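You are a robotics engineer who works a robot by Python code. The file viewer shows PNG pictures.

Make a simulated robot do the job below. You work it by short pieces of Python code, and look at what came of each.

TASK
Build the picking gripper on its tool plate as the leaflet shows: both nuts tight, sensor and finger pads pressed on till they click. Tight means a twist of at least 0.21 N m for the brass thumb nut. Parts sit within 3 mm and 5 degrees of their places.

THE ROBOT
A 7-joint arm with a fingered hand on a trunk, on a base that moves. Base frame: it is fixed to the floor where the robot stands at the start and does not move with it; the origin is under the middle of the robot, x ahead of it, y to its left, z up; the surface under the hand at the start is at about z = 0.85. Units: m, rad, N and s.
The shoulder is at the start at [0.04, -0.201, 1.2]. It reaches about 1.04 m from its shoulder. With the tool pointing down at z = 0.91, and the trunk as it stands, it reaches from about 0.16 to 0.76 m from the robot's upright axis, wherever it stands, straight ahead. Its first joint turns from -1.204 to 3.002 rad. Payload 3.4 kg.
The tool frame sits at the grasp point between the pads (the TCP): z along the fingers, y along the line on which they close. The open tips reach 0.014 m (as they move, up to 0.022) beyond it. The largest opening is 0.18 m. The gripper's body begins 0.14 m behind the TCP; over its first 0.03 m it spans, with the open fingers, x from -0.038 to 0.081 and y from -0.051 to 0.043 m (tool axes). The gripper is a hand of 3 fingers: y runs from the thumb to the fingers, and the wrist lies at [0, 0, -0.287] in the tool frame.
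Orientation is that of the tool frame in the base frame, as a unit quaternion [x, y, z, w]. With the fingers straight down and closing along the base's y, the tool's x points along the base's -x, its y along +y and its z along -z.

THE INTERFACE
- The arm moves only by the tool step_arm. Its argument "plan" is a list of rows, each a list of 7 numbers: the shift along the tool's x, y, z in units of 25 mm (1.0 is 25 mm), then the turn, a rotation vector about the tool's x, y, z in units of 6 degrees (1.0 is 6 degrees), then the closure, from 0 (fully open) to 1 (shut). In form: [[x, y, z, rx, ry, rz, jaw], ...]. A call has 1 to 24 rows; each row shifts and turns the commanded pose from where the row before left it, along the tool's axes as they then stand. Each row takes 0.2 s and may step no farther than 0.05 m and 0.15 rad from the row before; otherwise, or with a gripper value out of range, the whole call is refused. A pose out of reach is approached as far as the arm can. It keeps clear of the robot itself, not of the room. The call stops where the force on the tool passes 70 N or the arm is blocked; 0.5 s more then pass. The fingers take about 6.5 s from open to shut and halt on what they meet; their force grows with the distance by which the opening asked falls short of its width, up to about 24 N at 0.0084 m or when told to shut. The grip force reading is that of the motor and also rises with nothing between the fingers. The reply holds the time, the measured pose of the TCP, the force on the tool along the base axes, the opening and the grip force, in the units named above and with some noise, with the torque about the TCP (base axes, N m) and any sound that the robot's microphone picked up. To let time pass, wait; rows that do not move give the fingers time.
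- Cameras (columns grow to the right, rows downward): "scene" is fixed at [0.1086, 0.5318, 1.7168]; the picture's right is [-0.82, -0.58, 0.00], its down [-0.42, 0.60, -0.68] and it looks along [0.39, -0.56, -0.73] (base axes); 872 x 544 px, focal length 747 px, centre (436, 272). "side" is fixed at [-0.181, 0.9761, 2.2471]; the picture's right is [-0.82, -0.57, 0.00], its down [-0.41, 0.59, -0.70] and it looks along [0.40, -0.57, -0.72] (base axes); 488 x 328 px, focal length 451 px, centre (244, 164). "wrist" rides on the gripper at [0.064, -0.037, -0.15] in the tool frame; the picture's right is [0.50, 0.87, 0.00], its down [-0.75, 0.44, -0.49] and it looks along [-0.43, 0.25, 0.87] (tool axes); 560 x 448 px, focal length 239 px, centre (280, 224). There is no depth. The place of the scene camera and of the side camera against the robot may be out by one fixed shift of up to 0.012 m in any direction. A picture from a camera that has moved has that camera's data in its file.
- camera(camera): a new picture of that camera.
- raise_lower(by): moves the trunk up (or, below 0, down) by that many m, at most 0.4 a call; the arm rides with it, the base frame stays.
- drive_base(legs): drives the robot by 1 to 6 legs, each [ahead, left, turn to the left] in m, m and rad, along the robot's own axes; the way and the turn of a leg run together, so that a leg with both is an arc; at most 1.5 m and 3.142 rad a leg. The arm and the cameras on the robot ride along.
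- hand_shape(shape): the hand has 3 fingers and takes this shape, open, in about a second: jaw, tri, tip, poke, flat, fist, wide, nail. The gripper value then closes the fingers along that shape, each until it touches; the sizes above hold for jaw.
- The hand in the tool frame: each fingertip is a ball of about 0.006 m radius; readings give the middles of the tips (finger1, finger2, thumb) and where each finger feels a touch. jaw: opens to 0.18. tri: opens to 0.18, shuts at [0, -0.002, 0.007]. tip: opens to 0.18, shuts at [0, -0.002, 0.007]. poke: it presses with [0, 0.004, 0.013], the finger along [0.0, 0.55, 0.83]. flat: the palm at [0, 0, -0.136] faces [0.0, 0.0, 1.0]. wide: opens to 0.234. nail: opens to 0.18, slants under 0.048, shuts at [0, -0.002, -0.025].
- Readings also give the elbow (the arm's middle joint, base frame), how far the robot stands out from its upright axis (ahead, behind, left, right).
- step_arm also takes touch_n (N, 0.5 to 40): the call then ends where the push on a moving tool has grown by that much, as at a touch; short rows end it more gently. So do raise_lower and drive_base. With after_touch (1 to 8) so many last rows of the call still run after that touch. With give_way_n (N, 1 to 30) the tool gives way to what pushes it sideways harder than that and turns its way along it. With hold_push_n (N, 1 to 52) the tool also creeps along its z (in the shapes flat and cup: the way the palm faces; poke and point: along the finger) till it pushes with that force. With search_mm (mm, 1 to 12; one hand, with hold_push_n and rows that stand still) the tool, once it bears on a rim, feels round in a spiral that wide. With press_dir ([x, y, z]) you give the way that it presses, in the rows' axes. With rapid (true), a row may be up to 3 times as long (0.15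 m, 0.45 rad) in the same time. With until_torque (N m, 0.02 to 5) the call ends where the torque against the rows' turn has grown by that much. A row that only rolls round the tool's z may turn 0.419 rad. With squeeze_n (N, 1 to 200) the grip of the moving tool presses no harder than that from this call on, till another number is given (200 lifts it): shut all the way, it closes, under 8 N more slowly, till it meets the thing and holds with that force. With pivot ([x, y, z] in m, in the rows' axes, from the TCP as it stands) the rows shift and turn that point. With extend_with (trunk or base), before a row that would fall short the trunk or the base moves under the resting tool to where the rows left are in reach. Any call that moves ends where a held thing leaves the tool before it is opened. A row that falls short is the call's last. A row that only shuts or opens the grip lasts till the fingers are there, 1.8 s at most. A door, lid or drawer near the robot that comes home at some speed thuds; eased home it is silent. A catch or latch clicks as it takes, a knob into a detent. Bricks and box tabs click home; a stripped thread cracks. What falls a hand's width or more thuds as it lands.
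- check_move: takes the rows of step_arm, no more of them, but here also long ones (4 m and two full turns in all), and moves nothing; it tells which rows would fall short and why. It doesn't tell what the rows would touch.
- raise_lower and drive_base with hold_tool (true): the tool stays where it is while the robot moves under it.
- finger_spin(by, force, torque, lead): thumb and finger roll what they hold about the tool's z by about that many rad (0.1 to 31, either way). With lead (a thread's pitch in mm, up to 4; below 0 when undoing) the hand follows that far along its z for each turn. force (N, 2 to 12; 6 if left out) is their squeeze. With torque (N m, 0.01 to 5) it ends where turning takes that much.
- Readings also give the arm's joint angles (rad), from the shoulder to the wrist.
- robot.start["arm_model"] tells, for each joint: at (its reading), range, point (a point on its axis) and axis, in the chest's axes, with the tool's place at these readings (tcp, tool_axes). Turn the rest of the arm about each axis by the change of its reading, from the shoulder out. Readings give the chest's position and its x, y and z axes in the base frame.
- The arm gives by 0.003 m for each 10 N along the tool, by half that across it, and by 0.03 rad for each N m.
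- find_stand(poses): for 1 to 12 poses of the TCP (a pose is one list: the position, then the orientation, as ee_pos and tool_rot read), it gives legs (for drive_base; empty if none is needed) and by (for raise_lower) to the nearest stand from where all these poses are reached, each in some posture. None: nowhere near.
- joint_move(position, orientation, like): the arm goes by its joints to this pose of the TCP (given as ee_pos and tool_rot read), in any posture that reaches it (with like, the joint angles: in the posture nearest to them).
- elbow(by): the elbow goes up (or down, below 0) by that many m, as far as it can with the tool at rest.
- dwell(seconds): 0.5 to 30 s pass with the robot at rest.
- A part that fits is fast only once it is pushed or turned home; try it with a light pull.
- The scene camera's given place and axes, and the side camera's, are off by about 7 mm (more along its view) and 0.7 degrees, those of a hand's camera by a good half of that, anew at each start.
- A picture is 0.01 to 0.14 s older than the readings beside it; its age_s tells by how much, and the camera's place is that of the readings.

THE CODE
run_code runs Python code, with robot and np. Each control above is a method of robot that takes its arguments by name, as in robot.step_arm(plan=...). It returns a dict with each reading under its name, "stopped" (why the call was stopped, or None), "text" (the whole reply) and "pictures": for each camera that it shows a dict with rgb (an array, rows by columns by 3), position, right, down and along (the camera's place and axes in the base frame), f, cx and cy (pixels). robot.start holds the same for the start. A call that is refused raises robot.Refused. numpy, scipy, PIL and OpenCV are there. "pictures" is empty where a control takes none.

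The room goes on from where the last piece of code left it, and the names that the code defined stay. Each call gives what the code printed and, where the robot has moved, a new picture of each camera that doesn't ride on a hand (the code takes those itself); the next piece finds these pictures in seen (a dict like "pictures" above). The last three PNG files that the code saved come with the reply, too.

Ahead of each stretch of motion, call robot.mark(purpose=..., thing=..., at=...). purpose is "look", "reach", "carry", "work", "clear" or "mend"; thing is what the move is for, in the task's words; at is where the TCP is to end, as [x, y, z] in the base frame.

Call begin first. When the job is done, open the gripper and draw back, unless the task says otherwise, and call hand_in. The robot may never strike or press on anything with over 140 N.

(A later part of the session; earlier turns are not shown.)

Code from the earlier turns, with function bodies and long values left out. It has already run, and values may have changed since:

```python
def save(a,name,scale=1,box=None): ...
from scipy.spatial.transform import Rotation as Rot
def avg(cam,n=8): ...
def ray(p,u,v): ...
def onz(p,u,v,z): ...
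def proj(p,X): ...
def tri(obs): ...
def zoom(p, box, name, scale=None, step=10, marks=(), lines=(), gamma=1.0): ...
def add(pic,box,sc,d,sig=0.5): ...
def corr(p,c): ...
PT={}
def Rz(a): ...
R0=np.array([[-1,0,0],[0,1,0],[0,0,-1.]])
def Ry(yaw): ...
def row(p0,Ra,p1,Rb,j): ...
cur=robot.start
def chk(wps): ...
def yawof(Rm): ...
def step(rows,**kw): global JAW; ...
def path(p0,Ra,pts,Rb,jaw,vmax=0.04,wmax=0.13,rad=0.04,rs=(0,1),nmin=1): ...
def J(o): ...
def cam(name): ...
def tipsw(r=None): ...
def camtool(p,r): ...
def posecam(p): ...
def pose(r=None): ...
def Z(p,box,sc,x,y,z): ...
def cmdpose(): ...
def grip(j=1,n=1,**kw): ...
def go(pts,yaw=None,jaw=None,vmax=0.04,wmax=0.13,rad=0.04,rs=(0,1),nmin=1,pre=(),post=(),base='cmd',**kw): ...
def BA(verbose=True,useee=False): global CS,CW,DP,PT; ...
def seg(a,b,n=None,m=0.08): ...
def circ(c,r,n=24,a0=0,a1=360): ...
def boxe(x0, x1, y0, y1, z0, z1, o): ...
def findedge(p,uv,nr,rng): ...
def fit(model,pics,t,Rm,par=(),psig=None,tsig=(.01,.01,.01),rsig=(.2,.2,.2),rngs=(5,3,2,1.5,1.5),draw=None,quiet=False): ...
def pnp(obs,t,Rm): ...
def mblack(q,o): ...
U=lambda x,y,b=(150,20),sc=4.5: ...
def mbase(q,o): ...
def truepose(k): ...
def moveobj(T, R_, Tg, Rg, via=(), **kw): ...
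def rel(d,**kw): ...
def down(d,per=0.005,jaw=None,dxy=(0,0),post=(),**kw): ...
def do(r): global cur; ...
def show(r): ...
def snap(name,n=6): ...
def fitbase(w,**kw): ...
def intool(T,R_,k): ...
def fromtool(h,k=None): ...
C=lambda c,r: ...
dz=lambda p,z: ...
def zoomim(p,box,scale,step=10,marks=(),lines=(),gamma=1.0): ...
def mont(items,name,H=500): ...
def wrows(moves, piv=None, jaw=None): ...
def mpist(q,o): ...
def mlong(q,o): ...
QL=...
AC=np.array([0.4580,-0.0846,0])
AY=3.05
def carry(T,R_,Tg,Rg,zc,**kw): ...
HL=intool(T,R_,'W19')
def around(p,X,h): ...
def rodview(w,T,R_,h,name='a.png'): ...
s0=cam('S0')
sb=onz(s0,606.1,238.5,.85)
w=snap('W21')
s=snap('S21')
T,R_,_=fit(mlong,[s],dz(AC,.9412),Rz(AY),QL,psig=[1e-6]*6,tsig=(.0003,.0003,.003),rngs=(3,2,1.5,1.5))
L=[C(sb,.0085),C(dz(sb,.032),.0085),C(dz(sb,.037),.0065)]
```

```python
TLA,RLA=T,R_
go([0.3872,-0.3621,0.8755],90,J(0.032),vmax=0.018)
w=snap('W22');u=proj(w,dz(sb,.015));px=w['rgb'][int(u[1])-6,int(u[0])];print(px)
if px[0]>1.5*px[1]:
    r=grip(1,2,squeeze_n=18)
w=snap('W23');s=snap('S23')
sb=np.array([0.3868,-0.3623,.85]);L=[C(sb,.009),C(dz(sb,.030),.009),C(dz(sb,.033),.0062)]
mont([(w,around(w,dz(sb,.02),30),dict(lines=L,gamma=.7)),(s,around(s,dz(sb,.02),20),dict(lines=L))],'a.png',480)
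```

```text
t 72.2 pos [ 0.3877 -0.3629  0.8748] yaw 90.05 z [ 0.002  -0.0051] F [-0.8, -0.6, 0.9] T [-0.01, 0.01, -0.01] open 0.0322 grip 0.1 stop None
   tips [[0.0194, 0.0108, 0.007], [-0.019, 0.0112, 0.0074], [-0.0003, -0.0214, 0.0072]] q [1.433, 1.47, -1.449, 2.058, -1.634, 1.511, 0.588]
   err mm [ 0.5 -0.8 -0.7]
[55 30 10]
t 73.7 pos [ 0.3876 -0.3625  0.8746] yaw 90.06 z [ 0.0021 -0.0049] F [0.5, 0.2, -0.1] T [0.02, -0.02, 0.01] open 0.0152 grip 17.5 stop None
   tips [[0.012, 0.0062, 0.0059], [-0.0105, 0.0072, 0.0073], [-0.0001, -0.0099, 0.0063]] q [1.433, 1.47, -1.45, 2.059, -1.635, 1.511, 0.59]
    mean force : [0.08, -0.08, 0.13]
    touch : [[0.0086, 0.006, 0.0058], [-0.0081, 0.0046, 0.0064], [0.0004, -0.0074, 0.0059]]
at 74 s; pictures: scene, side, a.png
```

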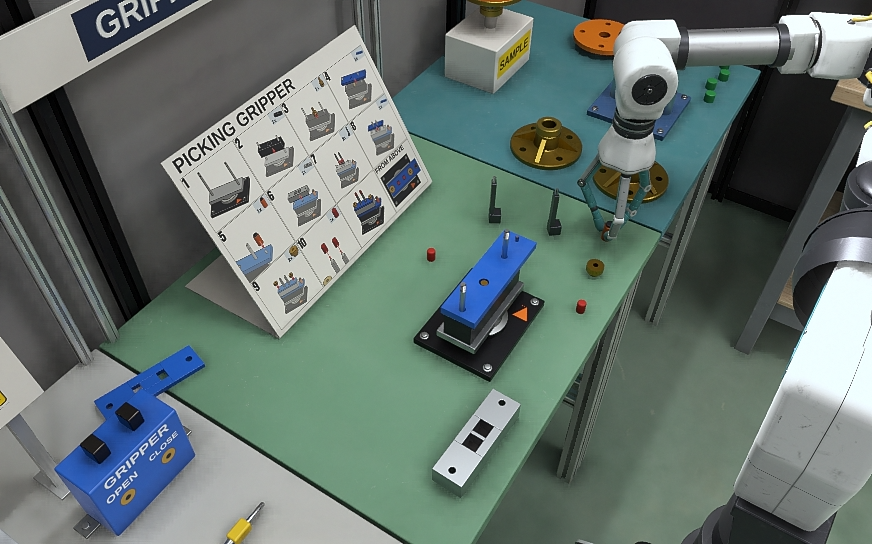

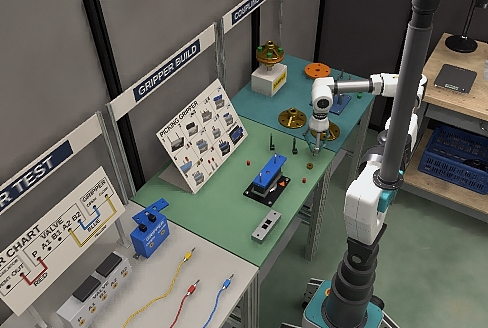

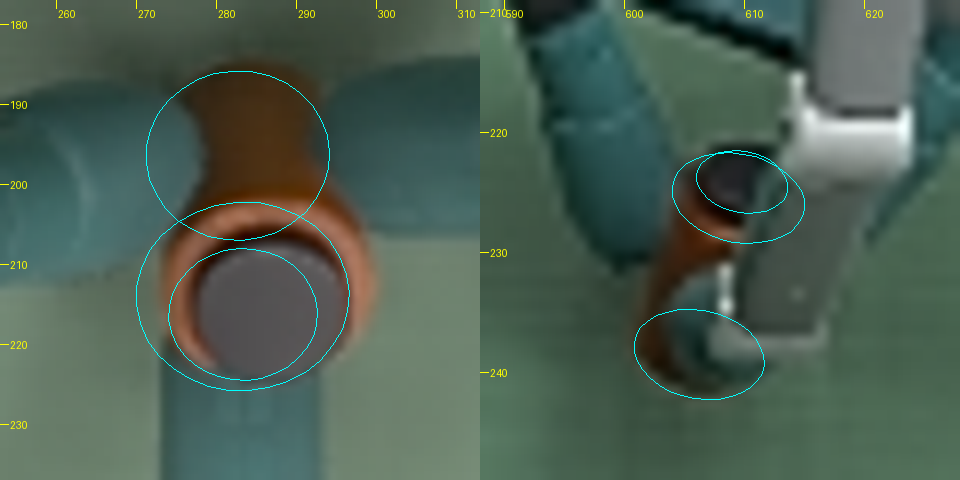

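```python
PIN=dz(AC,0.9525)+Rz(3.07)@[0,-.0988,0];print(PIN)
robot.mark(purpose='carry',thing='orange sensor',at=[PIN[0],PIN[1],0.968])
g=PIN-Ry(118)@[0.0005,0.0013,0]
go([[None,None,1.0],[g[0],g[1],1.0],[g[0],g[1],0.992]],118,vmax=0.025,rad=0.06,rs=(0.25,0.9))
w=snap('W24');s=snap('S24')
Tl,Rl,_=fit(mlong,[w],TLA,RLA,QL,psig=[1e-6]*6,tsig=(.002,.002,.0005),rsig=(1e-4,1e-4,.003),rngs=(3,2,1.5,1.5));pin=Tl+Rl@[0,-.0988,.0095];print(pin)
def cyl(r,z0,z1,o,top=True,bot=True,n=10,c=(0,0)):
    a=np.degrees(np.arctan2(o[1]-c[1],o[0]-c[0]));b=np.degrees(np.arccos(min(1,r/np.hypot(o[0]-c[0],o[1]-c[1]))));E=[]
    for t in np.radians([a-b,a+b]): E.append(seg((c[0]+r*np.cos(t),c[1]+r*np.sin(t),z0),(c[0]+r*np.cos(t),c[1]+r*np.sin(t),z1),n))
    if top: E.append(circ((*c,z1),r,32))
    if bot: E.append(circ((*c,z0),r,16,a-b,a+b))
    return E
def msens(q,o): return cyl(q[0],0,q[1],o)+[circ((0,0,q[3]),q[2],24)]
_,_,QS=fit(msens,[cam('W21'),cam('W22'),s0],sb,np.eye(3),[.009,.030,.0062,.033],tsig=(.002,.002,.0003),rsig=(1e-4,1e-4,1e-4),rngs=(2,1.5,1))
p,Rm=pose()
T,R_,_=fit(msens,[w],p+Rm@[.0005,.0013,.0246],Rm@R0.T,QS,psig=[1e-6]*4,tsig=(.002,.002,.0003),rsig=(.1,.1,1e-4),rngs=(3,2,1.5,1),draw='b.png');print(R_[:,2])
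mont([(w,around(w,dz(T,.012),28),dict(gamma=.7,lines=[C(pin,.003),C(dz(pin,-.0095),.003)])),(s,around(s,dz(T,.005),20),dict(lines=[C(T,.009),C(T+R_[:,2]*.03,.009)]))],'a.png',480)
```

```text
[ 0.4633 -0.1833  0.9525]
t 77.2 pos [ 0.4649 -0.1836  0.9921] yaw 117.92 z [0.0039 0.003 ] F [0.5, 0.4, -0.1] T [-0.02, 0.01, -0.01] open 0.0159 grip 17.9 stop None
   tips [[0.012, 0.0062, 0.0059], [-0.0103, 0.0069, 0.0062], [-0.0001, -0.0099, 0.0063]] q [1.682, 0.922, -1.405, 1.901, -1.484, 1.751, 0.503]
    touch : [[0.009, 0.0058, 0.0054], [-0.0067, 0.006, 0.0055], [0.0001, -0.0066, 0.006]]
   err mm [ 0.6956 -1.3936  0.1   ]
fit [ 0.4594 -0.0868  0.9456] rot deg [ 2.64 -0.16  0.29] par [ 0.0268 -0.1115  0.0722  0.0107  0.0043  0.0069] sd [0.09 0.09 0.19 0.1  0.1  1.01 0.   0.   0.   0.   0.   0.  ] med 0.57 n 151
[ 0.464  -0.1854  0.9554]
fit [ 0.3867 -0.3626  0.8499] rot deg [-0.  0.  0.] par [0.0084 0.0313 0.0068 0.0329] sd [0.05 0.05 0.21 0.1  0.1  0.1  0.04 0.26 0.06 0.26] med 0.39 n 262
fit [ 0.4654 -0.1854  0.9673] rot deg [117.93  -0.16  -3.04] par [0.0084 0.0313 0.0068 0.0329] sd [0.18 0.14 0.28 5.21 6.06 0.1  0.   0.   0.   0.  ] med 0.56 n 75
[-0.0531  0.0028  0.9986]
at 77 s; pictures: scene, side, b.png, a.png
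```

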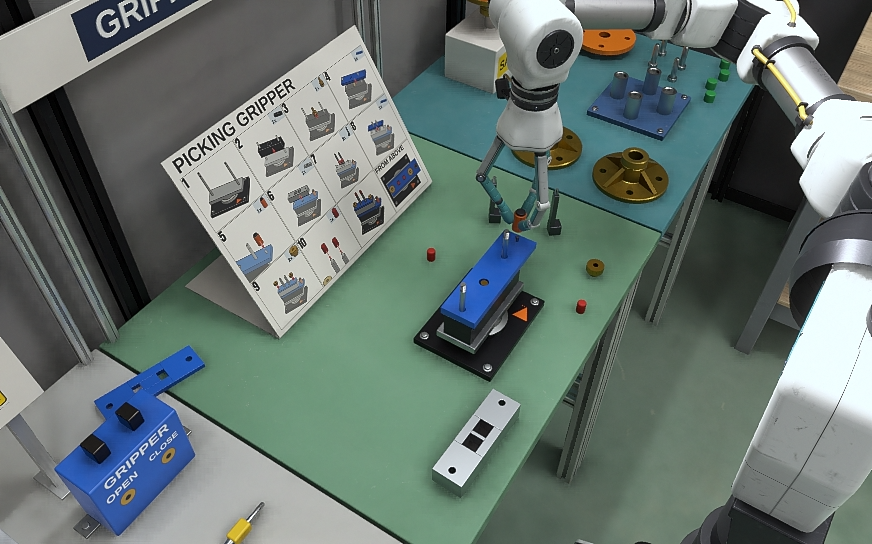

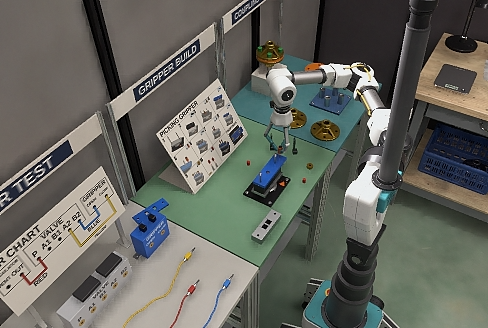

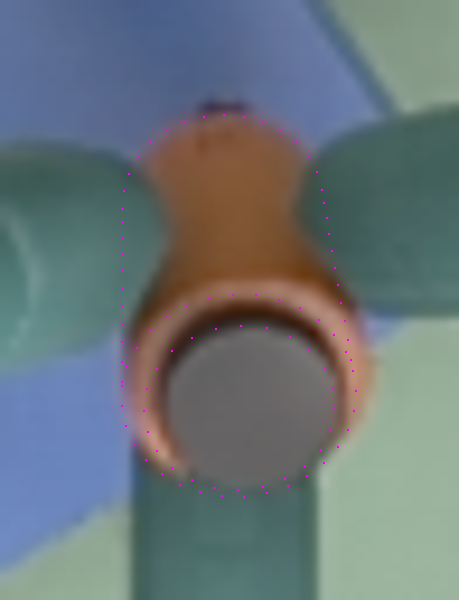

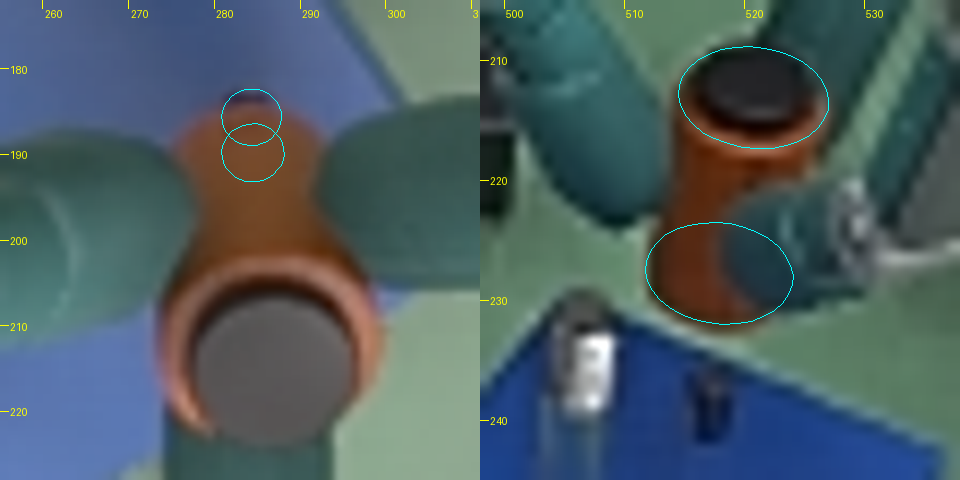

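```python
def mlongtop(q,o):
    hw,y0,y1,h,rh,rb=QL
    return [seg((hw,y0,0),(hw,-.05,0),20),seg((hw,0,0),(hw,y1,0),20),seg((-hw,-.05,0),(-hw,y1,0),20),seg((-hw,y0,0),(hw,y0,0),20),seg((-hw,y1,0),(hw,y1,0),12),circ((0,0,0),rb)]
Tl,Rl,_=fit(mlongtop,[w],TLA,Rz(3.07),tsig=(.002,.002,.0005),rsig=(1e-4,1e-4,.003),rngs=(4,3,2,1.5,1.5),draw='b.png');pin=Tl+Rl@[0,-.0988,.0095];print(pin)
w2=cam('W22');sb=np.array([.3867,-.3626,.85])
mont([(w2,(260,175,305,230),dict(gamma=.5,lines=[C(sb,.0085),C(dz(sb,.033),.0062)])),(w,(260,175,305,230),dict(gamma=.6)),(s,(500,204,536,248),dict(gamma=.5,lines=[C(PIN,.003),C(dz(PIN,-.0095),.003)]))],'a.png',660)
print(Rot.from_matrix(cur['R']@Rot.from_quat(cur['tool_rot']).as_matrix().T).as_rotvec()*1000)
```

```text
fit [ 0.4578 -0.086   0.9434] rot deg [3.14 0.   0.  ] par [] sd [0.09 0.1  0.2  0.1  0.1  1.03] med 0.2 n 87
[ 0.4632 -0.1846  0.9529]
[-1.4597 -3.5471  0.45  ]
at 77 s; pictures: b.png, a.png
```

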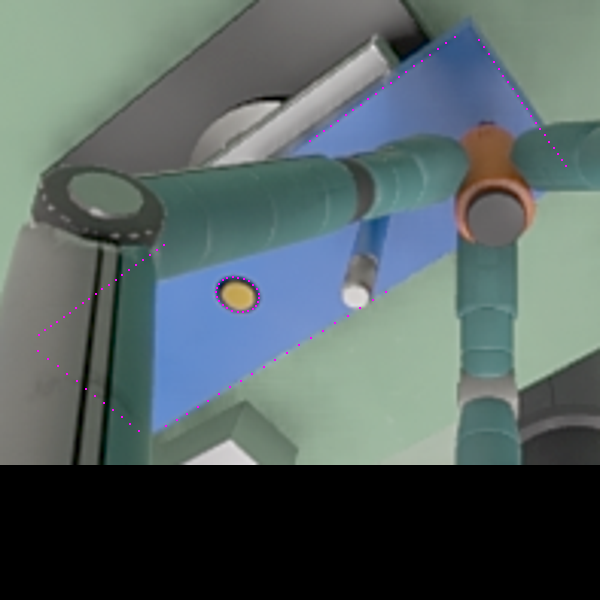

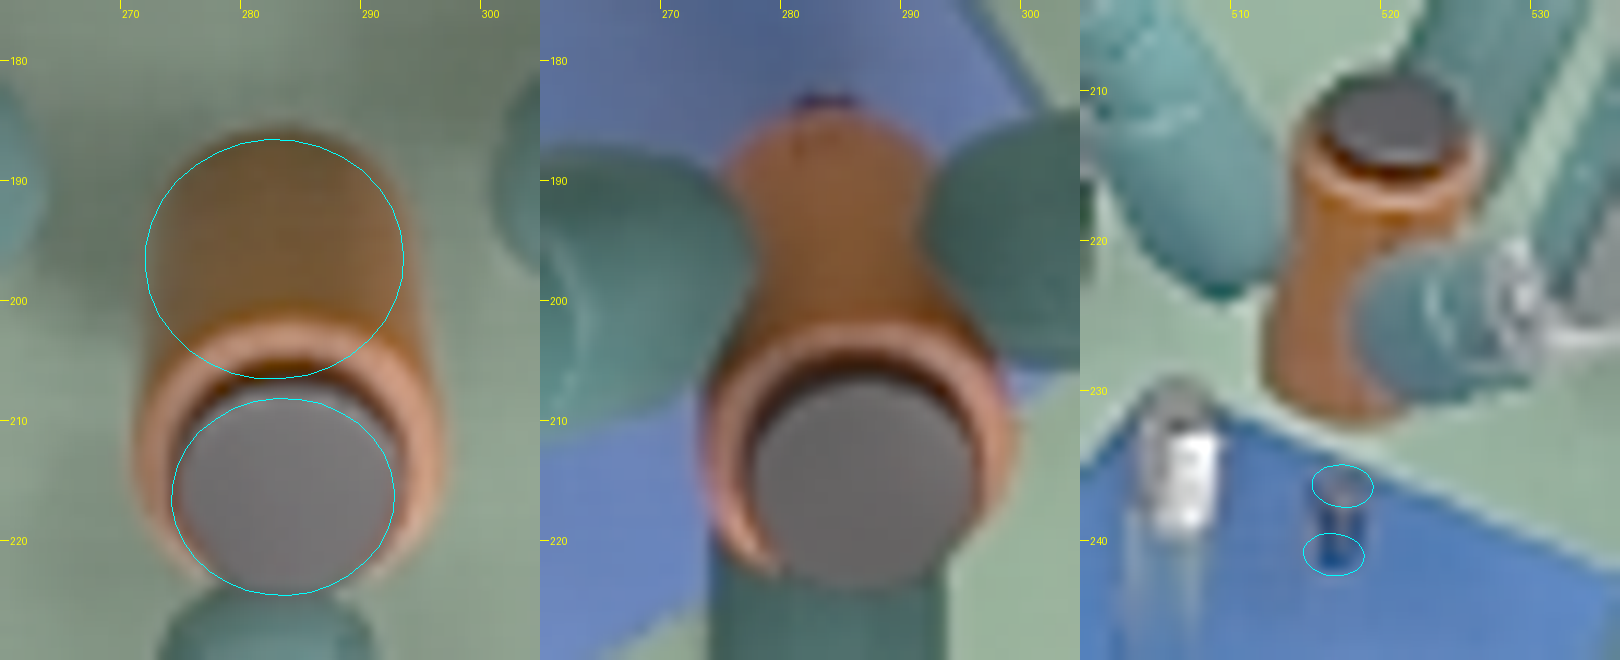

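```python
def rimc(p,u,v,z,r):
    X=onz(p,u,v,z);d=X-p['position'];d[2]=0;return X+d/np.linalg.norm(d)*r
a=onz(w2,284.1,215.4,.883);b=rimc(w2,283.6,185.4,.85,.0085);print(a,b,a-b)
reff=.0085+((a-b)[:2]@((a-w2['position'])[:2]))/np.linalg.norm((a-w2['position'])[:2]);print(reff)
zb=pose()[0][2]-.0246
a=onz(w,287.1,215.2,zb+.033);b=rimc(w,284.2,184.0,zb,reff);ax=(a-b)/np.linalg.norm(a-b);print(a,b,ax,rimc(w,283.8,182.7,.9434,.003))
print(proj(s,a),proj(s,b))
def Rax(ax): return Rot.align_vectors([ax],[[0,0,1]])[0].as_matrix()
pin=np.array([.4633,-.1846,.953])
moveobj(b,Rax(ax),dz(pin,.003),np.eye(3),vmax=0.005)
w=snap('W25');s=snap('S25')
Tl,Rl,_=fit(mlongtop,[w],Tl,Rz(3.07),tsig=(.002,.002,.0005),rsig=(1e-4,1e-4,.003),rngs=(4,3,2,1.5,1.5));pin=Tl+Rl@[0,-.0988,.0095];print(pin)
HS=intool(b,Rax(ax),'W24');T,R_=fromtool(HS);print(T,R_[:,2])
mont([(w,(260,175,305,230),dict(gamma=.6,lines=[C(T,reff)])),(s,(500,212,536,248),dict(gamma=.5,lines=[C(dz(PIN,.003),.009),C(dz(PIN,.036),.0062)]))],'a.png',440)
```

```text
[ 0.3868 -0.3635  0.883 ] [ 0.3864 -0.3639  0.85  ] [0.0005 0.0004 0.033 ]
0.00860401118351076
[ 0.4636 -0.1864  1.0005] [ 0.465  -0.1859  0.9675] [-0.0407 -0.016   0.999 ] [ 0.4632 -0.1845  0.9434]
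[521.5371 211.0832] [518.4026 227.5923]
t 78.4 pos [ 0.4639 -0.1803  0.9804] yaw 117.86 z [-0.0421 -0.0134] F [0.6, 0.0, 0.1] T [0.04, -0.02, 0.01] open 0.0158 grip 18.7 stop None
   tips [[0.012, 0.0062, 0.0059], [-0.0103, 0.0069, 0.0062], [-0.0001, -0.0099, 0.0063]] q [1.665, 0.895, -1.422, 1.868, -1.48, 1.765, 0.496]
    touch : [[0.0088, 0.0059, 0.0057], [-0.0076, 0.0061, 0.0067], [0.0002, -0.0073, 0.0066]]
   err mm [0.1417 0.8021 0.0636]
fit [ 0.4578 -0.0851  0.9441] rot deg [3.28 0.   0.  ] par [] sd [0.11 0.16 0.23 0.1  0.1  1.1 ] med 0.45 n 86
[ 0.4635 -0.1837  0.9536]
[ 0.4628 -0.183   0.9559] [0.0053 0.0004 1.    ]
at 78 s; pictures: scene, side, a.png
```

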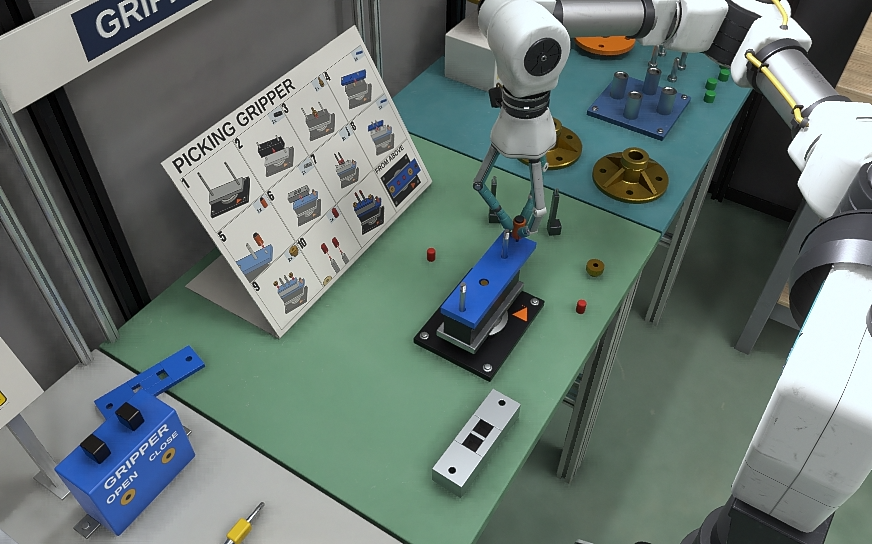

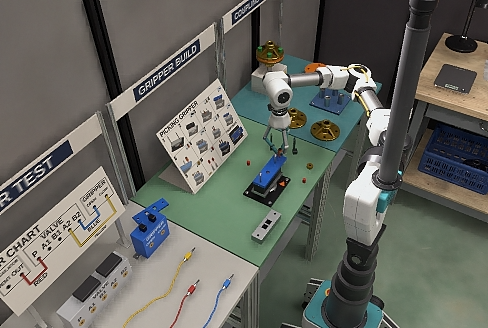

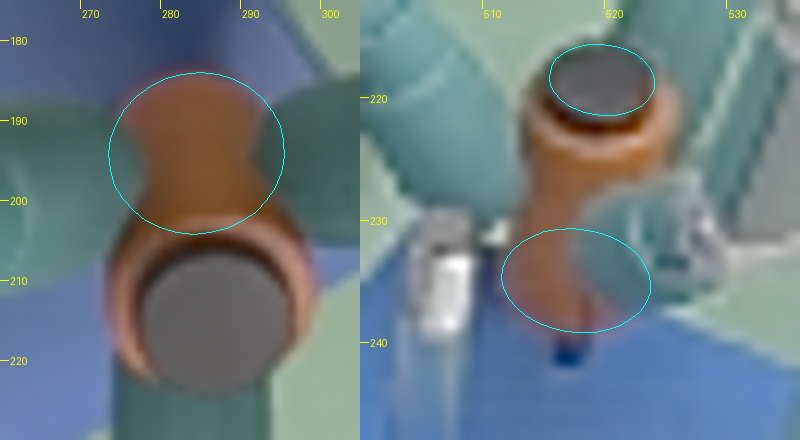

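```python
robot.mark(purpose='work',thing='orange sensor',at=[0.464,-0.181,0.968])
r=step(wrows([(.0004,-.0005,-.001)]+[(0,0,-.0015)]*10),touch_n=4)
```

```text
t 81.1 pos [ 0.4639 -0.1813  0.9687] yaw 117.95 z [-0.0408 -0.014 ] F [-0.4, 0.0, -0.1] T [-0.04, -0.04, 0.04] open 0.0154 grip 17.9 stop stopped in row 11: the force on the tool changed by as much as was asked; the commanded pose now lies on the row's line, as far along as the tool got
   tips [[0.012, 0.0062, 0.0059], [-0.0103, 0.0069, 0.0062], [-0.0001, -0.0099, 0.0063]] q [1.646, 0.899, -1.428, 1.869, -1.497, 1.749, 0.492]
    touch : [[0.0087, 0.0058, 0.0058], [-0.0057, 0.0055, 0.0058], [0.0003, -0.0066, 0.0065]]
    heard : snap
at 81 s; pictures: scene, side
```

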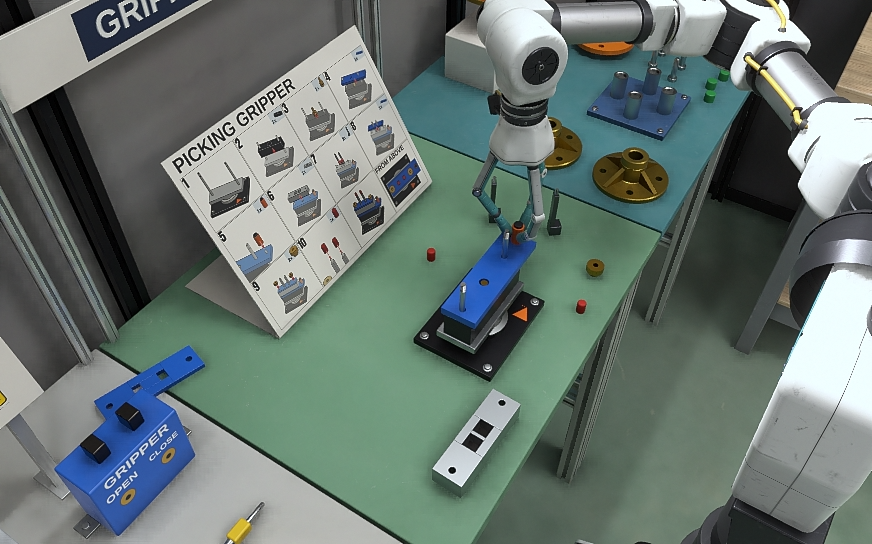

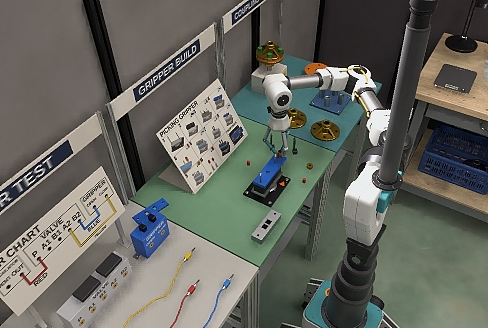

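```python
wa=snap('W26');sa=snap('S26')
r=step(wrows([(0,0,.0012)]*2+[(0,0,0)]*3))
w=snap('W27');s=snap('S27')
for q in (sa,s): fit(mlong,[q],TLA,RLA,QL,psig=[1e-6]*6,tsig=(.0001,.0001,.003),rngs=(3,2,1.5,1.5))
mont([(sa,(490,212,545,262),dict(gamma=.5)),(s,(490,212,545,262),dict(gamma=.5))],'a.png',400)
```

```text
t 82.2 pos [ 0.464  -0.1812  0.9702] yaw 117.83 z [-0.0409 -0.0137] F [-0.4, 0.8, -2.3] T [-0.03, -0.04, 0.03] open 0.0154 grip 17.6 stop None
   tips [[0.012, 0.0062, 0.0059], [-0.0103, 0.0069, 0.0062], [-0.0001, -0.0099, 0.0063]] q [1.649, 0.899, -1.426, 1.873, -1.496, 1.752, 0.496]
    mean force : [-0.14, 0.41, -2.01]
    touch : [[0.009, 0.0061, 0.0065], [-0.0077, 0.0063, 0.0057], [-0.0009, -0.0072, 0.0058]]
fit [ 0.458  -0.0846  0.943 ] rot deg [3.45 0.02 0.29] par [ 0.0268 -0.1115  0.0722  0.0107  0.0043  0.0069] sd [0.06 0.09 0.14 1.55 5.17 0.91 0.   0.   0.   0.   0.   0.  ] med 0.13 n 216
fit [ 0.458  -0.0846  0.9434] rot deg [ 3.22 -0.69  0.18] par [ 0.0268 -0.1115  0.0722  0.0107  0.0043  0.0069] sd [0.06 0.09 0.14 1.59 5.13 0.93 0.   0.   0.   0.   0.   0.  ] med 0.15 n 216
at 82 s; pictures: scene, side, a.png
```

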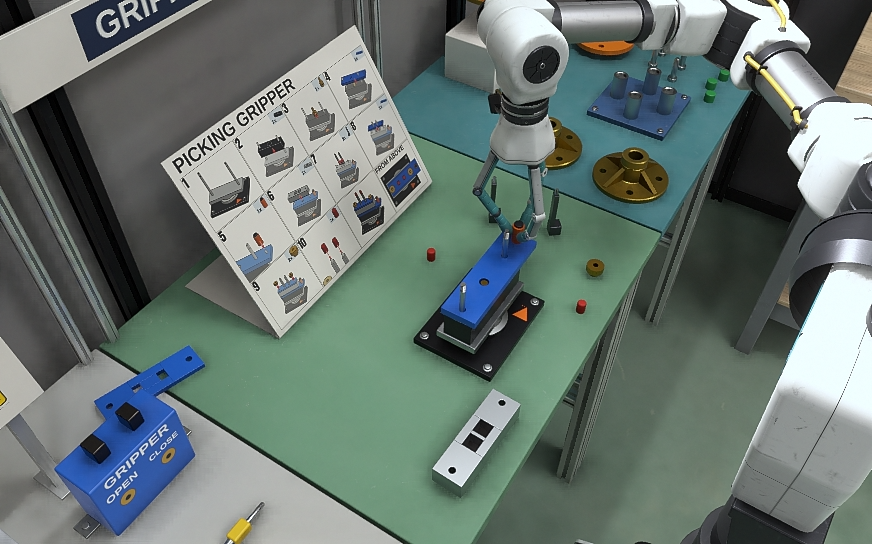

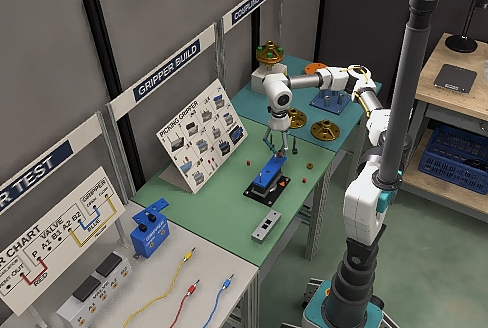

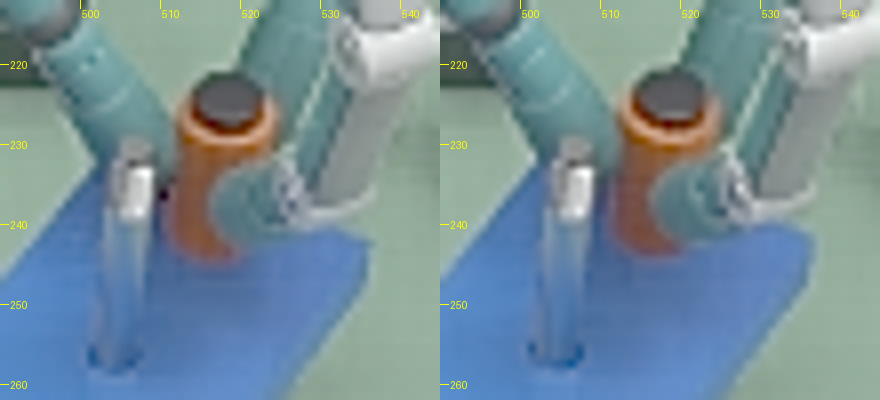

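```python
def rect(x0,x1,y0,y1,z,n=8): return [seg((x0,y0,z),(x0,y1,z),n,.15),seg((x1,y0,z),(x1,y1,z),n,.15),seg((x0,y0,z),(x1,y0,z),n,.15),seg((x0,y1,z),(x1,y1,z),n,.15)]
def msil(q,o):
    hw,hl,h,rh,px,a0,a1,b0,b1=q
    return boxe(-hw,hw,-hl,hl,-h,0,o)+[circ((0,.06,0),rh),circ((0,-.06,0),rh)]+rect(-px,px,a0,a1,0)+rect(-px,px,b0,b1,0)
TG,RG,QG=fit(msil,[cam(k) for k in ['S0','W1','W2','W3']],[.3489,.0924,.8795],Rz(.86),[.0216,.072,.0295,.0044,.0103,.002,.0225,-.0225,-.002],rsig=(1e-4,1e-4,.1),rngs=(3,2,1.5,1.5))
robot.mark(purpose='clear',thing='orange sensor',at=[0.464,-0.181,1.04])
step(wrows([(0,0,-.002)])+[[0,0,0,0,0,0,J(0.034)]],squeeze_n=200)
g=TG+RG@[-0.0105,0,0];print(g)
robot.mark(purpose='reach',thing='silver guide block',at=[g[0],g[1],0.873])
go([[None,None,1.04],[g[0],g[1],1.04],[g[0],g[1],0.925]],90.9,lambda u:J(0.034) if u<0.15 else J(0.085),vmax=0.035,rad=0.05,rs=(0.15,0.9))
w=snap('W28');s=snap('S28')
T,R_,_=fit(msil,[w],TG,RG,QG,psig=[1e-6]*9,rsig=(1e-4,1e-4,.1),draw='a.png')
```

```text
fit [0.3487 0.0925 0.8794] rot deg [0.9 0.  0. ] par [ 0.0218  0.0722  0.0295  0.0044  0.0101  0.0024  0.0229 -0.0229 -0.0024] sd [0.02 0.02 0.03 0.1  0.1  0.39 0.02 0.03 0.08 0.03 0.03 0.08 0.06 0.05 0.06] med 0.14 n 939
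t 84.0 pos [ 0.465  -0.1812  0.9689] yaw 117.86 z [-0.0414 -0.0143] F [0.0, 0.1, -0.8] T [-0.01, 0.0, -0.01] open 0.0355 grip 0.1 stop None
   tips [[0.0202, 0.0113, 0.0073], [-0.0205, 0.0125, 0.0072], [-0.0002, -0.0243, 0.0072]] q [1.646, 0.897, -1.428, 1.871, -1.497, 1.749, 0.494]
[0.3382 0.0924 0.8794]
t 87.4 pos [0.3377 0.0938 0.9246] yaw 91.06 z [ 0.004  -0.0017] F [0.7, 0.2, -0.3] T [0.01, -0.01, -0.02] open 0.0843 grip 0.0 stop None
   tips [[0.0422, 0.0241, 0.007], [-0.042, 0.0238, 0.0077], [-0.0005, -0.0486, 0.0079]] q [1.735, 0.209, -1.632, 1.937, -1.499, 1.503, 1.703]
   err mm [-0.4695  1.4455 -0.4   ]
fit [0.3479 0.0938 0.879 ] rot deg [0.91 0.   0.  ] par [ 0.0218  0.0722  0.0295  0.0044  0.0101  0.0024  0.0229 -0.0229 -0.0024] sd [0.03 0.04 0.11 0.1  0.1  0.67 0.   0.   0.   0.   0.   0.   0.   0.   0.  ] med 0.17 n 246
at 87 s; pictures: scene, side, a.png
```

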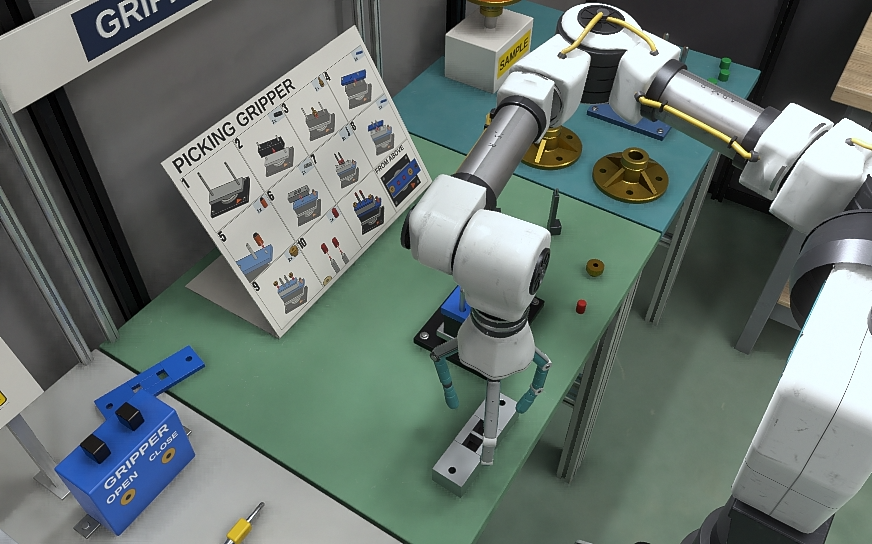

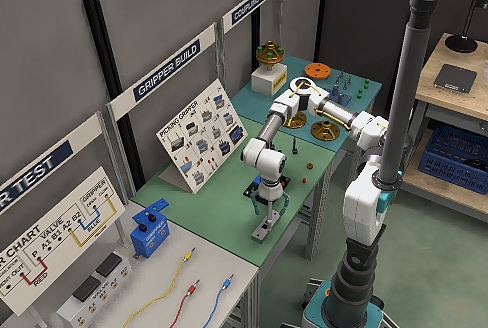

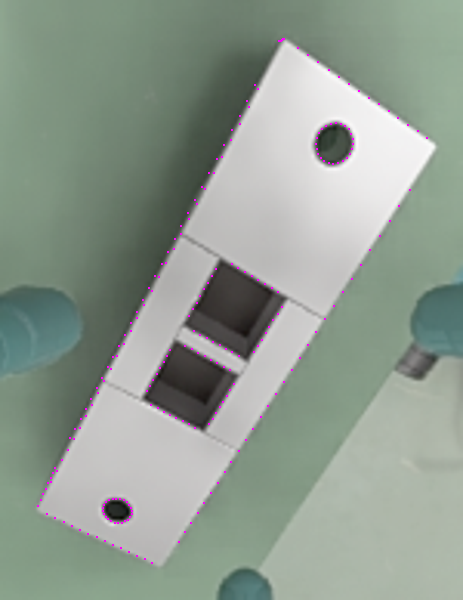

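```python
rel([0,0.0005,-0.0525],vmax=0.018)
w=snap('W29')
T,R_,_=fit(msil,[w],TG,RG,QG,psig=[1e-6]*9,rsig=(1e-4,1e-4,.1));HG=intool(T,R_,'W29');print(HG[0])
def pix(p,X):
    u=proj(p,X);return p['rgb'][int(u[1]),int(u[0])].astype(int)
ok=pix(w,T+R_@[0,.012,0]).mean()<110 and pix(w,T+R_@[0,.04,0]).mean()>140 and pix(w,T+R_@[0,-.04,0]).mean()>140;print(ok)
if ok: r=grip(J(0.039),3)
w=snap('W30')
T,R_,_=fit(msil,[w],T,R_,QG,psig=[1e-6]*9,draw='a.png');HG=intool(T,R_,'W30');print(HG[0])
```

```text
t 88.7 pos [0.3387 0.0937 0.8712] yaw 91.16 z [ 0.0038 -0.0036] F [0.1, 0.0, 1.2] T [-0.02, 0.01, 0.02] open 0.0843 grip 0.0 stop None
   tips [[0.0422, 0.0241, 0.007], [-0.042, 0.0238, 0.0077], [-0.0005, -0.0486, 0.0079]] q [1.66, 0.201, -1.702, 1.93, -1.599, 1.449, 1.712]
   err mm [ 0.0695  0.3165 -1.7625]
fit [0.3495 0.093  0.879 ] rot deg [0.95 0.   0.  ] par [ 0.0218  0.0722  0.0295  0.0044  0.0101  0.0024  0.0229 -0.0229 -0.0024] sd [0.02 0.03 0.06 0.1  0.1  0.57 0.   0.   0.   0.   0.   0.   0.   0.   0.  ] med 0.18 n 223
[ 0.0009 -0.0108 -0.0078]
True
t 90.5 pos [0.3387 0.0934 0.8713] yaw 91.18 z [ 0.0047 -0.0035] F [-0.6, 0.0, 0.2] T [-0.02, 0.04, 0.01] open 0.0481 grip 23.4 stop None
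   tips [[0.0108, 0.0144, 0.0036], [-0.0106, 0.0142, 0.0041], [0.0006, -0.036, 0.0066]] q [1.66, 0.201, -1.702, 1.932, -1.599, 1.449, 1.712]
    mean force : [0.16, -0.11, 0.08]
    touch : [[0.0113, 0.0106, 0.0052], [-0.0107, 0.0116, 0.0053], [0.0005, -0.0326, 0.0066]]
fit [0.3502 0.0928 0.879 ] rot deg [ 1.61 -0.05  2.07] par [ 0.0218  0.0722  0.0295  0.0044  0.0101  0.0024  0.0229 -0.0229 -0.0024] sd [0.03 0.03 0.09 1.61 1.65 0.52 0.   0.   0.   0.   0.   0.   0.   0.   0.  ] med 0.2 n 245
[ 0.0009 -0.0115 -0.0076]
at 90 s; pictures: scene, side, a.png
```

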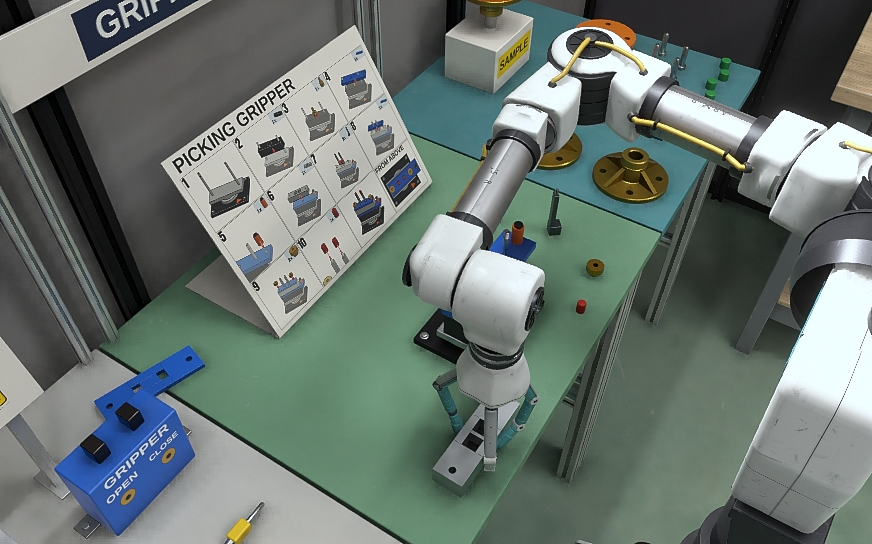

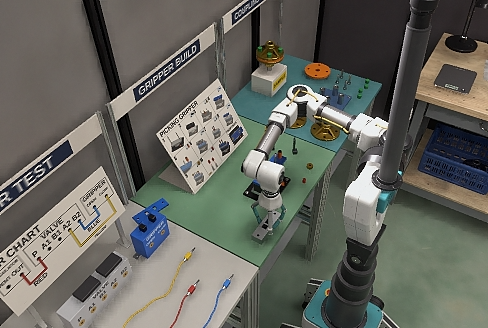

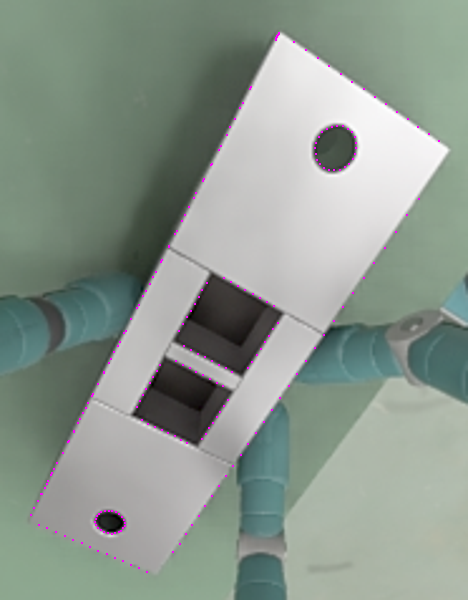

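```python
robot.mark(purpose='carry',thing='silver guide block',at=[0.447,-0.085,0.965])
AC=np.array([0.4579,-0.0850,0])
carry(T,R_,dz(AC,1.031),Rz(AY),1.06,vmax=0.028,rad=0.06,rs=(0.15,0.85))
w=snap('W31');s=snap('S31')
T,R_,_=fit(msil,[w],*fromtool(HG),QG,psig=[1e-6]*9,rngs=(6,5,3,2,1.5,1.5),draw='a.png');HG=intool(T,R_,'W31');print(HG[0])
fit(msil,[s],T,R_,QG,psig=[1e-6]*9,tsig=(.01,.01,.0001))
e=fitbase(w)
def mlongend(q,o):
    hw,y0,y1,h,rh,rb=QL
    return [seg((hw,y0,0),(hw,.0,0),30),seg((-hw,y0,0),(hw,y0,0),20)]
Tl,Rl,_=fit(mlongend,[w],TLA,Rz(3.2),tsig=(.002,.002,.0001),rsig=(1e-4,1e-4,.003),rngs=(3,2,1.5,1.5),draw='b.png')
```

```text
t 94.3 pos [ 0.4464 -0.0854  1.0234] yaw 92.33 z [ 0.0327 -0.0017] F [-1.3, -0.1, -3.4] T [0.04, 0.06, 0.03] open 0.0489 grip 24.3 stop None
   tips [[0.0108, 0.0117, 0.004], [-0.0104, 0.0123, 0.0032], [0.0003, -0.0379, 0.0072]] q [1.836, 0.696, -1.496, 1.909, -1.395, 1.7, 1.189]
    touch : [[0.013, 0.0081, 0.006], [-0.0111, 0.0082, 0.0068], [0.0002, -0.0357, 0.0072]]
   err mm [-0.2286 -0.6818 -0.7422]
fit [ 0.4598 -0.0858  1.031 ] rot deg [ 2.55  0.88 -0.37] par [ 0.0218  0.0722  0.0295  0.0044  0.0101  0.0024  0.0229 -0.0229 -0.0024] sd [0.03 0.03 0.09 1.63 2.09 0.56 0.   0.   0.   0.   0.   0.   0.   0.   0.  ] med 0.24 n 246
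[ 0.001  -0.0136 -0.0071]
fit [ 0.4611 -0.0854  1.031 ] rot deg [ 2.7   0.73 -1.17] par [ 0.0218  0.0722  0.0295  0.0044  0.0101  0.0024  0.0229 -0.0229 -0.0024] sd [0.07 0.11 0.1  1.58 3.81 1.21 0.   0.   0.   0.   0.   0.   0.   0.   0.  ] med 0.12 n 246
base seen off by mm [-1.   -0.52  0.05]
fit [ 0.4573 -0.0856  0.943 ] rot deg [ 3.46 -0.    0.  ] par [] sd [0.1  0.07 0.1  0.1  0.1  1.58] med 0.12 n 49
at 94 s; pictures: scene, side, a.png, b.png
```

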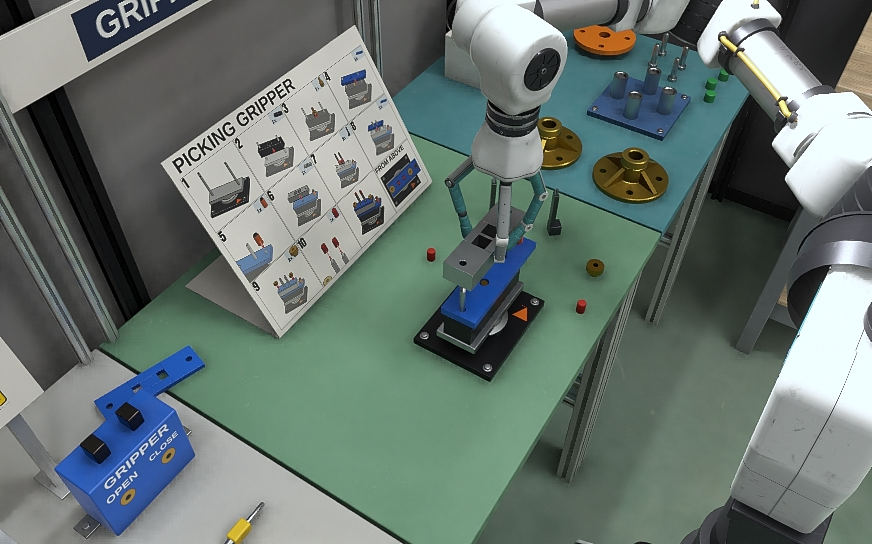

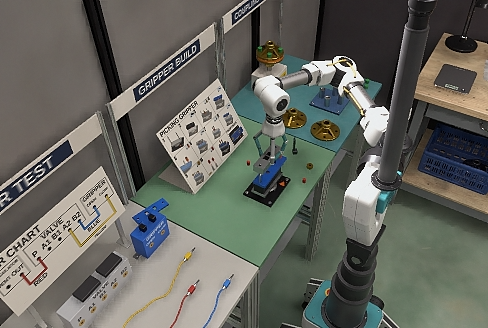

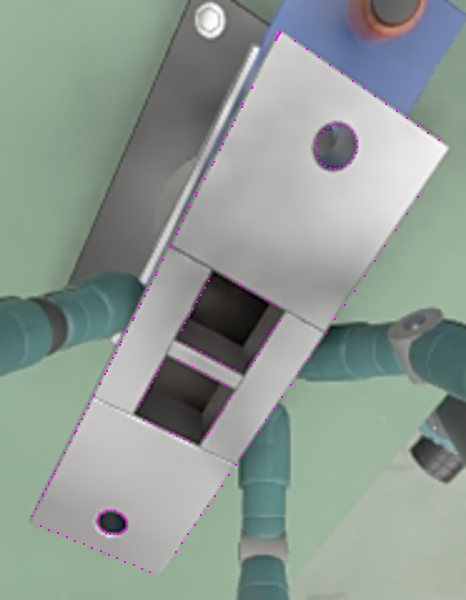

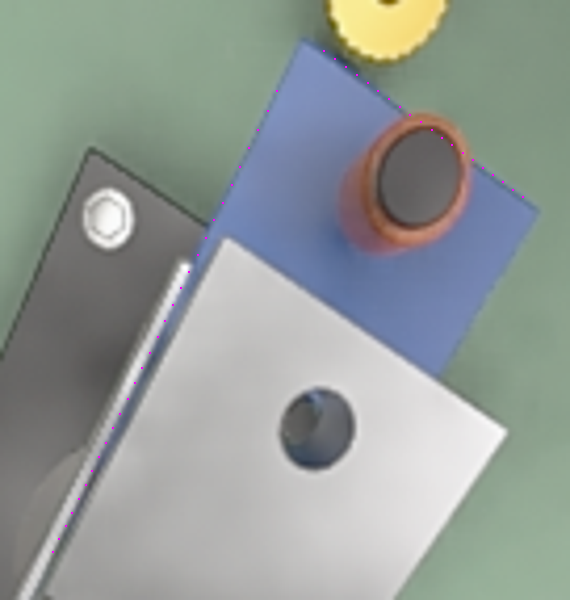

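```python
Re=lambda z,x,y:Rot.from_euler('zxy',[z,x,y],degrees=True).as_matrix()
moveobj(T,Re(2.6,.8,-.7),[.4572,-.0852,1.0268],Rz(AY),vmax=0.003)
w=snap('W32');s=snap('S32')
T,R_,_=fit(msil,[w],*fromtool(HG),QG,psig=[1e-6]*9);HG=intool(T,R_,'W32');print(HG[0])
fit(msil,[s],T,R_,QG,psig=[1e-6]*9,tsig=(.01,.01,.0001))
e=fitbase(w)
Tl,Rl,_=fit(mlongend,[w],TLA,Rz(3.2),tsig=(.002,.002,.0001),rsig=(1e-4,1e-4,.003),rngs=(3,2,1.5,1.5))
rodview(w,T,R_,0)
```

```text
t 95.4 pos [ 0.4442 -0.0851  1.0199] yaw 92.87 z [ 0.0236 -0.0116] F [-0.6, 0.2, -3.9] T [-0.02, 0.08, 0.01] open 0.0489 grip 23.8 stop None
   tips [[0.0108, 0.0117, 0.004], [-0.0104, 0.0123, 0.0032], [0.0003, -0.0379, 0.0072]] q [1.831, 0.689, -1.503, 1.913, -1.396, 1.703, 1.19]
    touch : [[0.0119, 0.0082, 0.0048], [-0.0117, 0.0088, 0.0052], [0.0002, -0.0357, 0.0063]]
   err mm [ 0.5695 -0.8423 -0.0823]
fit [ 0.4575 -0.0852  1.0273] rot deg [2.92 0.14 0.21] par [ 0.0218  0.0722  0.0295  0.0044  0.0101  0.0024  0.0229 -0.0229 -0.0024] sd [0.03 0.03 0.09 1.62 1.9  0.55 0.   0.   0.   0.   0.   0.   0.   0.   0.  ] med 0.24 n 246
[ 0.0009 -0.0135 -0.0071]
fit [ 0.4579 -0.0836  1.0273] rot deg [ 3.18 -0.03 -1.11] par [ 0.0218  0.0722  0.0295  0.0044  0.0101  0.0024  0.0229 -0.0229 -0.0024] sd [0.07 0.11 0.1  1.61 3.98 1.25 0.   0.   0.   0.   0.   0.   0.   0.   0.  ] med 0.13 n 245
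base seen off by mm [-0.33 -1.24  0.04]
fit [ 0.4579 -0.0862  0.943 ] rot deg [ 3.55 -0.    0.  ] par [] sd [0.1  0.07 0.1  0.1  0.1  1.57] med 0.15 n 48
at 95 s; pictures: scene, side, a.png
```

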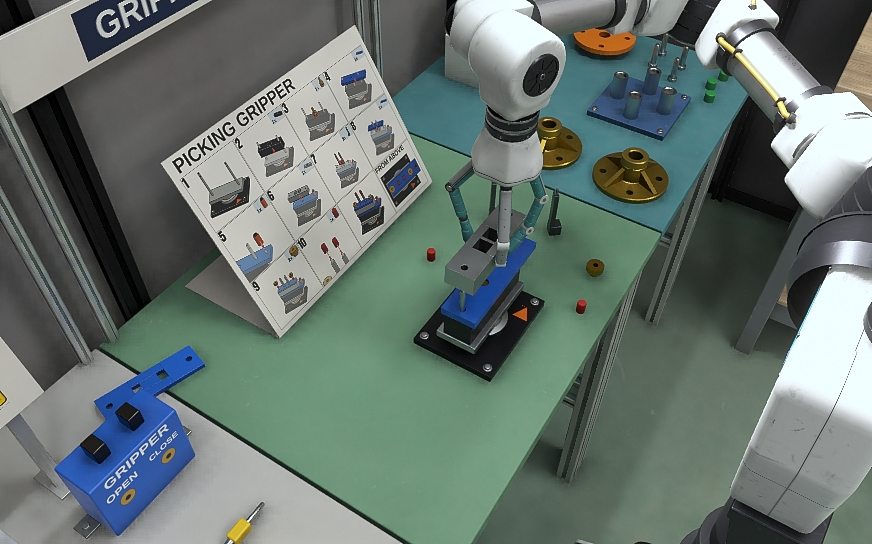

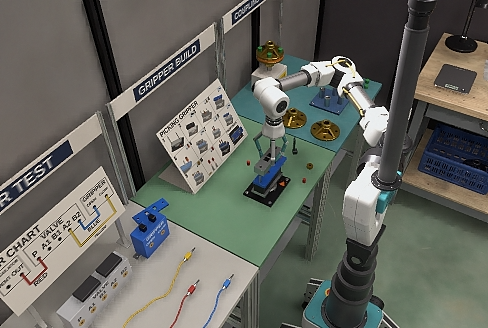

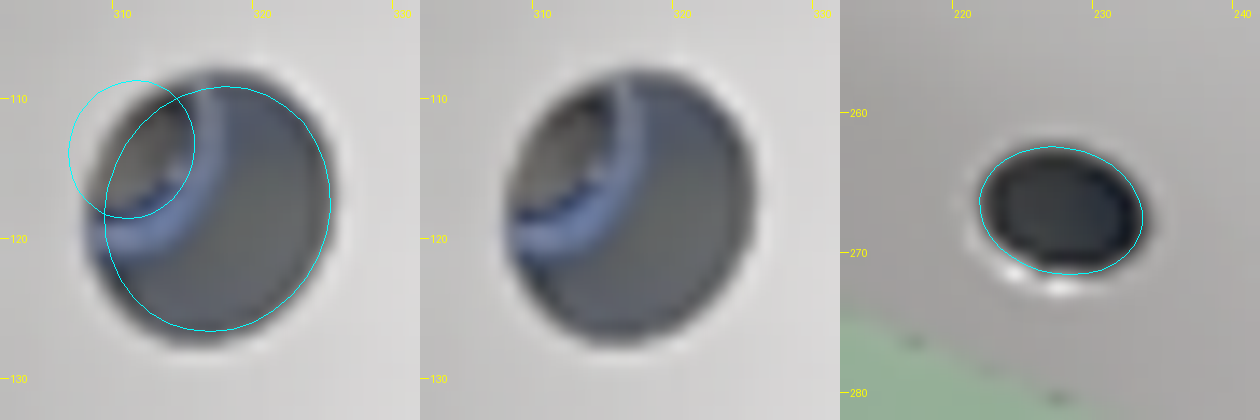

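```python
r=step(wrows([(.0001,-.0004,-.001),(0,0,-.002),(0,0,-.003),(0,0,-.003),(0,0,-.003),(0,0,-.003)]+[(0,0,-.0048)]*9,T),touch_n=6)
w=snap('W33');s=snap('S33')
T,R_,_=fit(msil,[w],*fromtool(HG),QG,psig=[1e-6]*9)
fit(msil,[s],T,R_,QG,psig=[1e-6]*9,tsig=(.01,.01,.0001))
```

```text
t 99.2 pos [ 0.4434 -0.0851  0.9664] yaw 92.73 z [ 0.0248 -0.0109] F [0.2, 0.4, -4.2] T [0.01, 0.03, 0.04] open 0.0493 grip 24.4 stop stopped in row 15: the force on the tool changed by as much as was asked; the commanded pose now lies on the row's line, as far along as the tool got
   tips [[0.0125, 0.0117, 0.0039], [-0.0104, 0.0123, 0.0032], [-0.0003, -0.0383, 0.0061]] q [1.749, 0.7, -1.541, 1.944, -1.485, 1.639, 1.197]
    touch : [[0.0115, 0.0077, 0.0065], [-0.0117, 0.008, 0.0053], [0.0002, -0.0363, 0.0056]]
fit [ 0.4572 -0.0853  0.9742] rot deg [ 3.    0.27 -0.29] par [ 0.0218  0.0722  0.0295  0.0044  0.0101  0.0024  0.0229 -0.0229 -0.0024] sd [0.03 0.03 0.09 1.67 5.9  0.73 0.   0.   0.   0.   0.   0.   0.   0.   0.  ] med 0.25 n 195
fit [ 0.4579 -0.0837  0.9743] rot deg [ 2.98 -0.34 -0.71] par [ 0.0218  0.0722  0.0295  0.0044  0.0101  0.0024  0.0229 -0.0229 -0.0024] sd [0.07 0.11 0.1  1.82 3.97 1.19 0.   0.   0.   0.   0.   0.   0.   0.   0.  ] med 0.14 n 245
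at 99 s; pictures: scene, side
```

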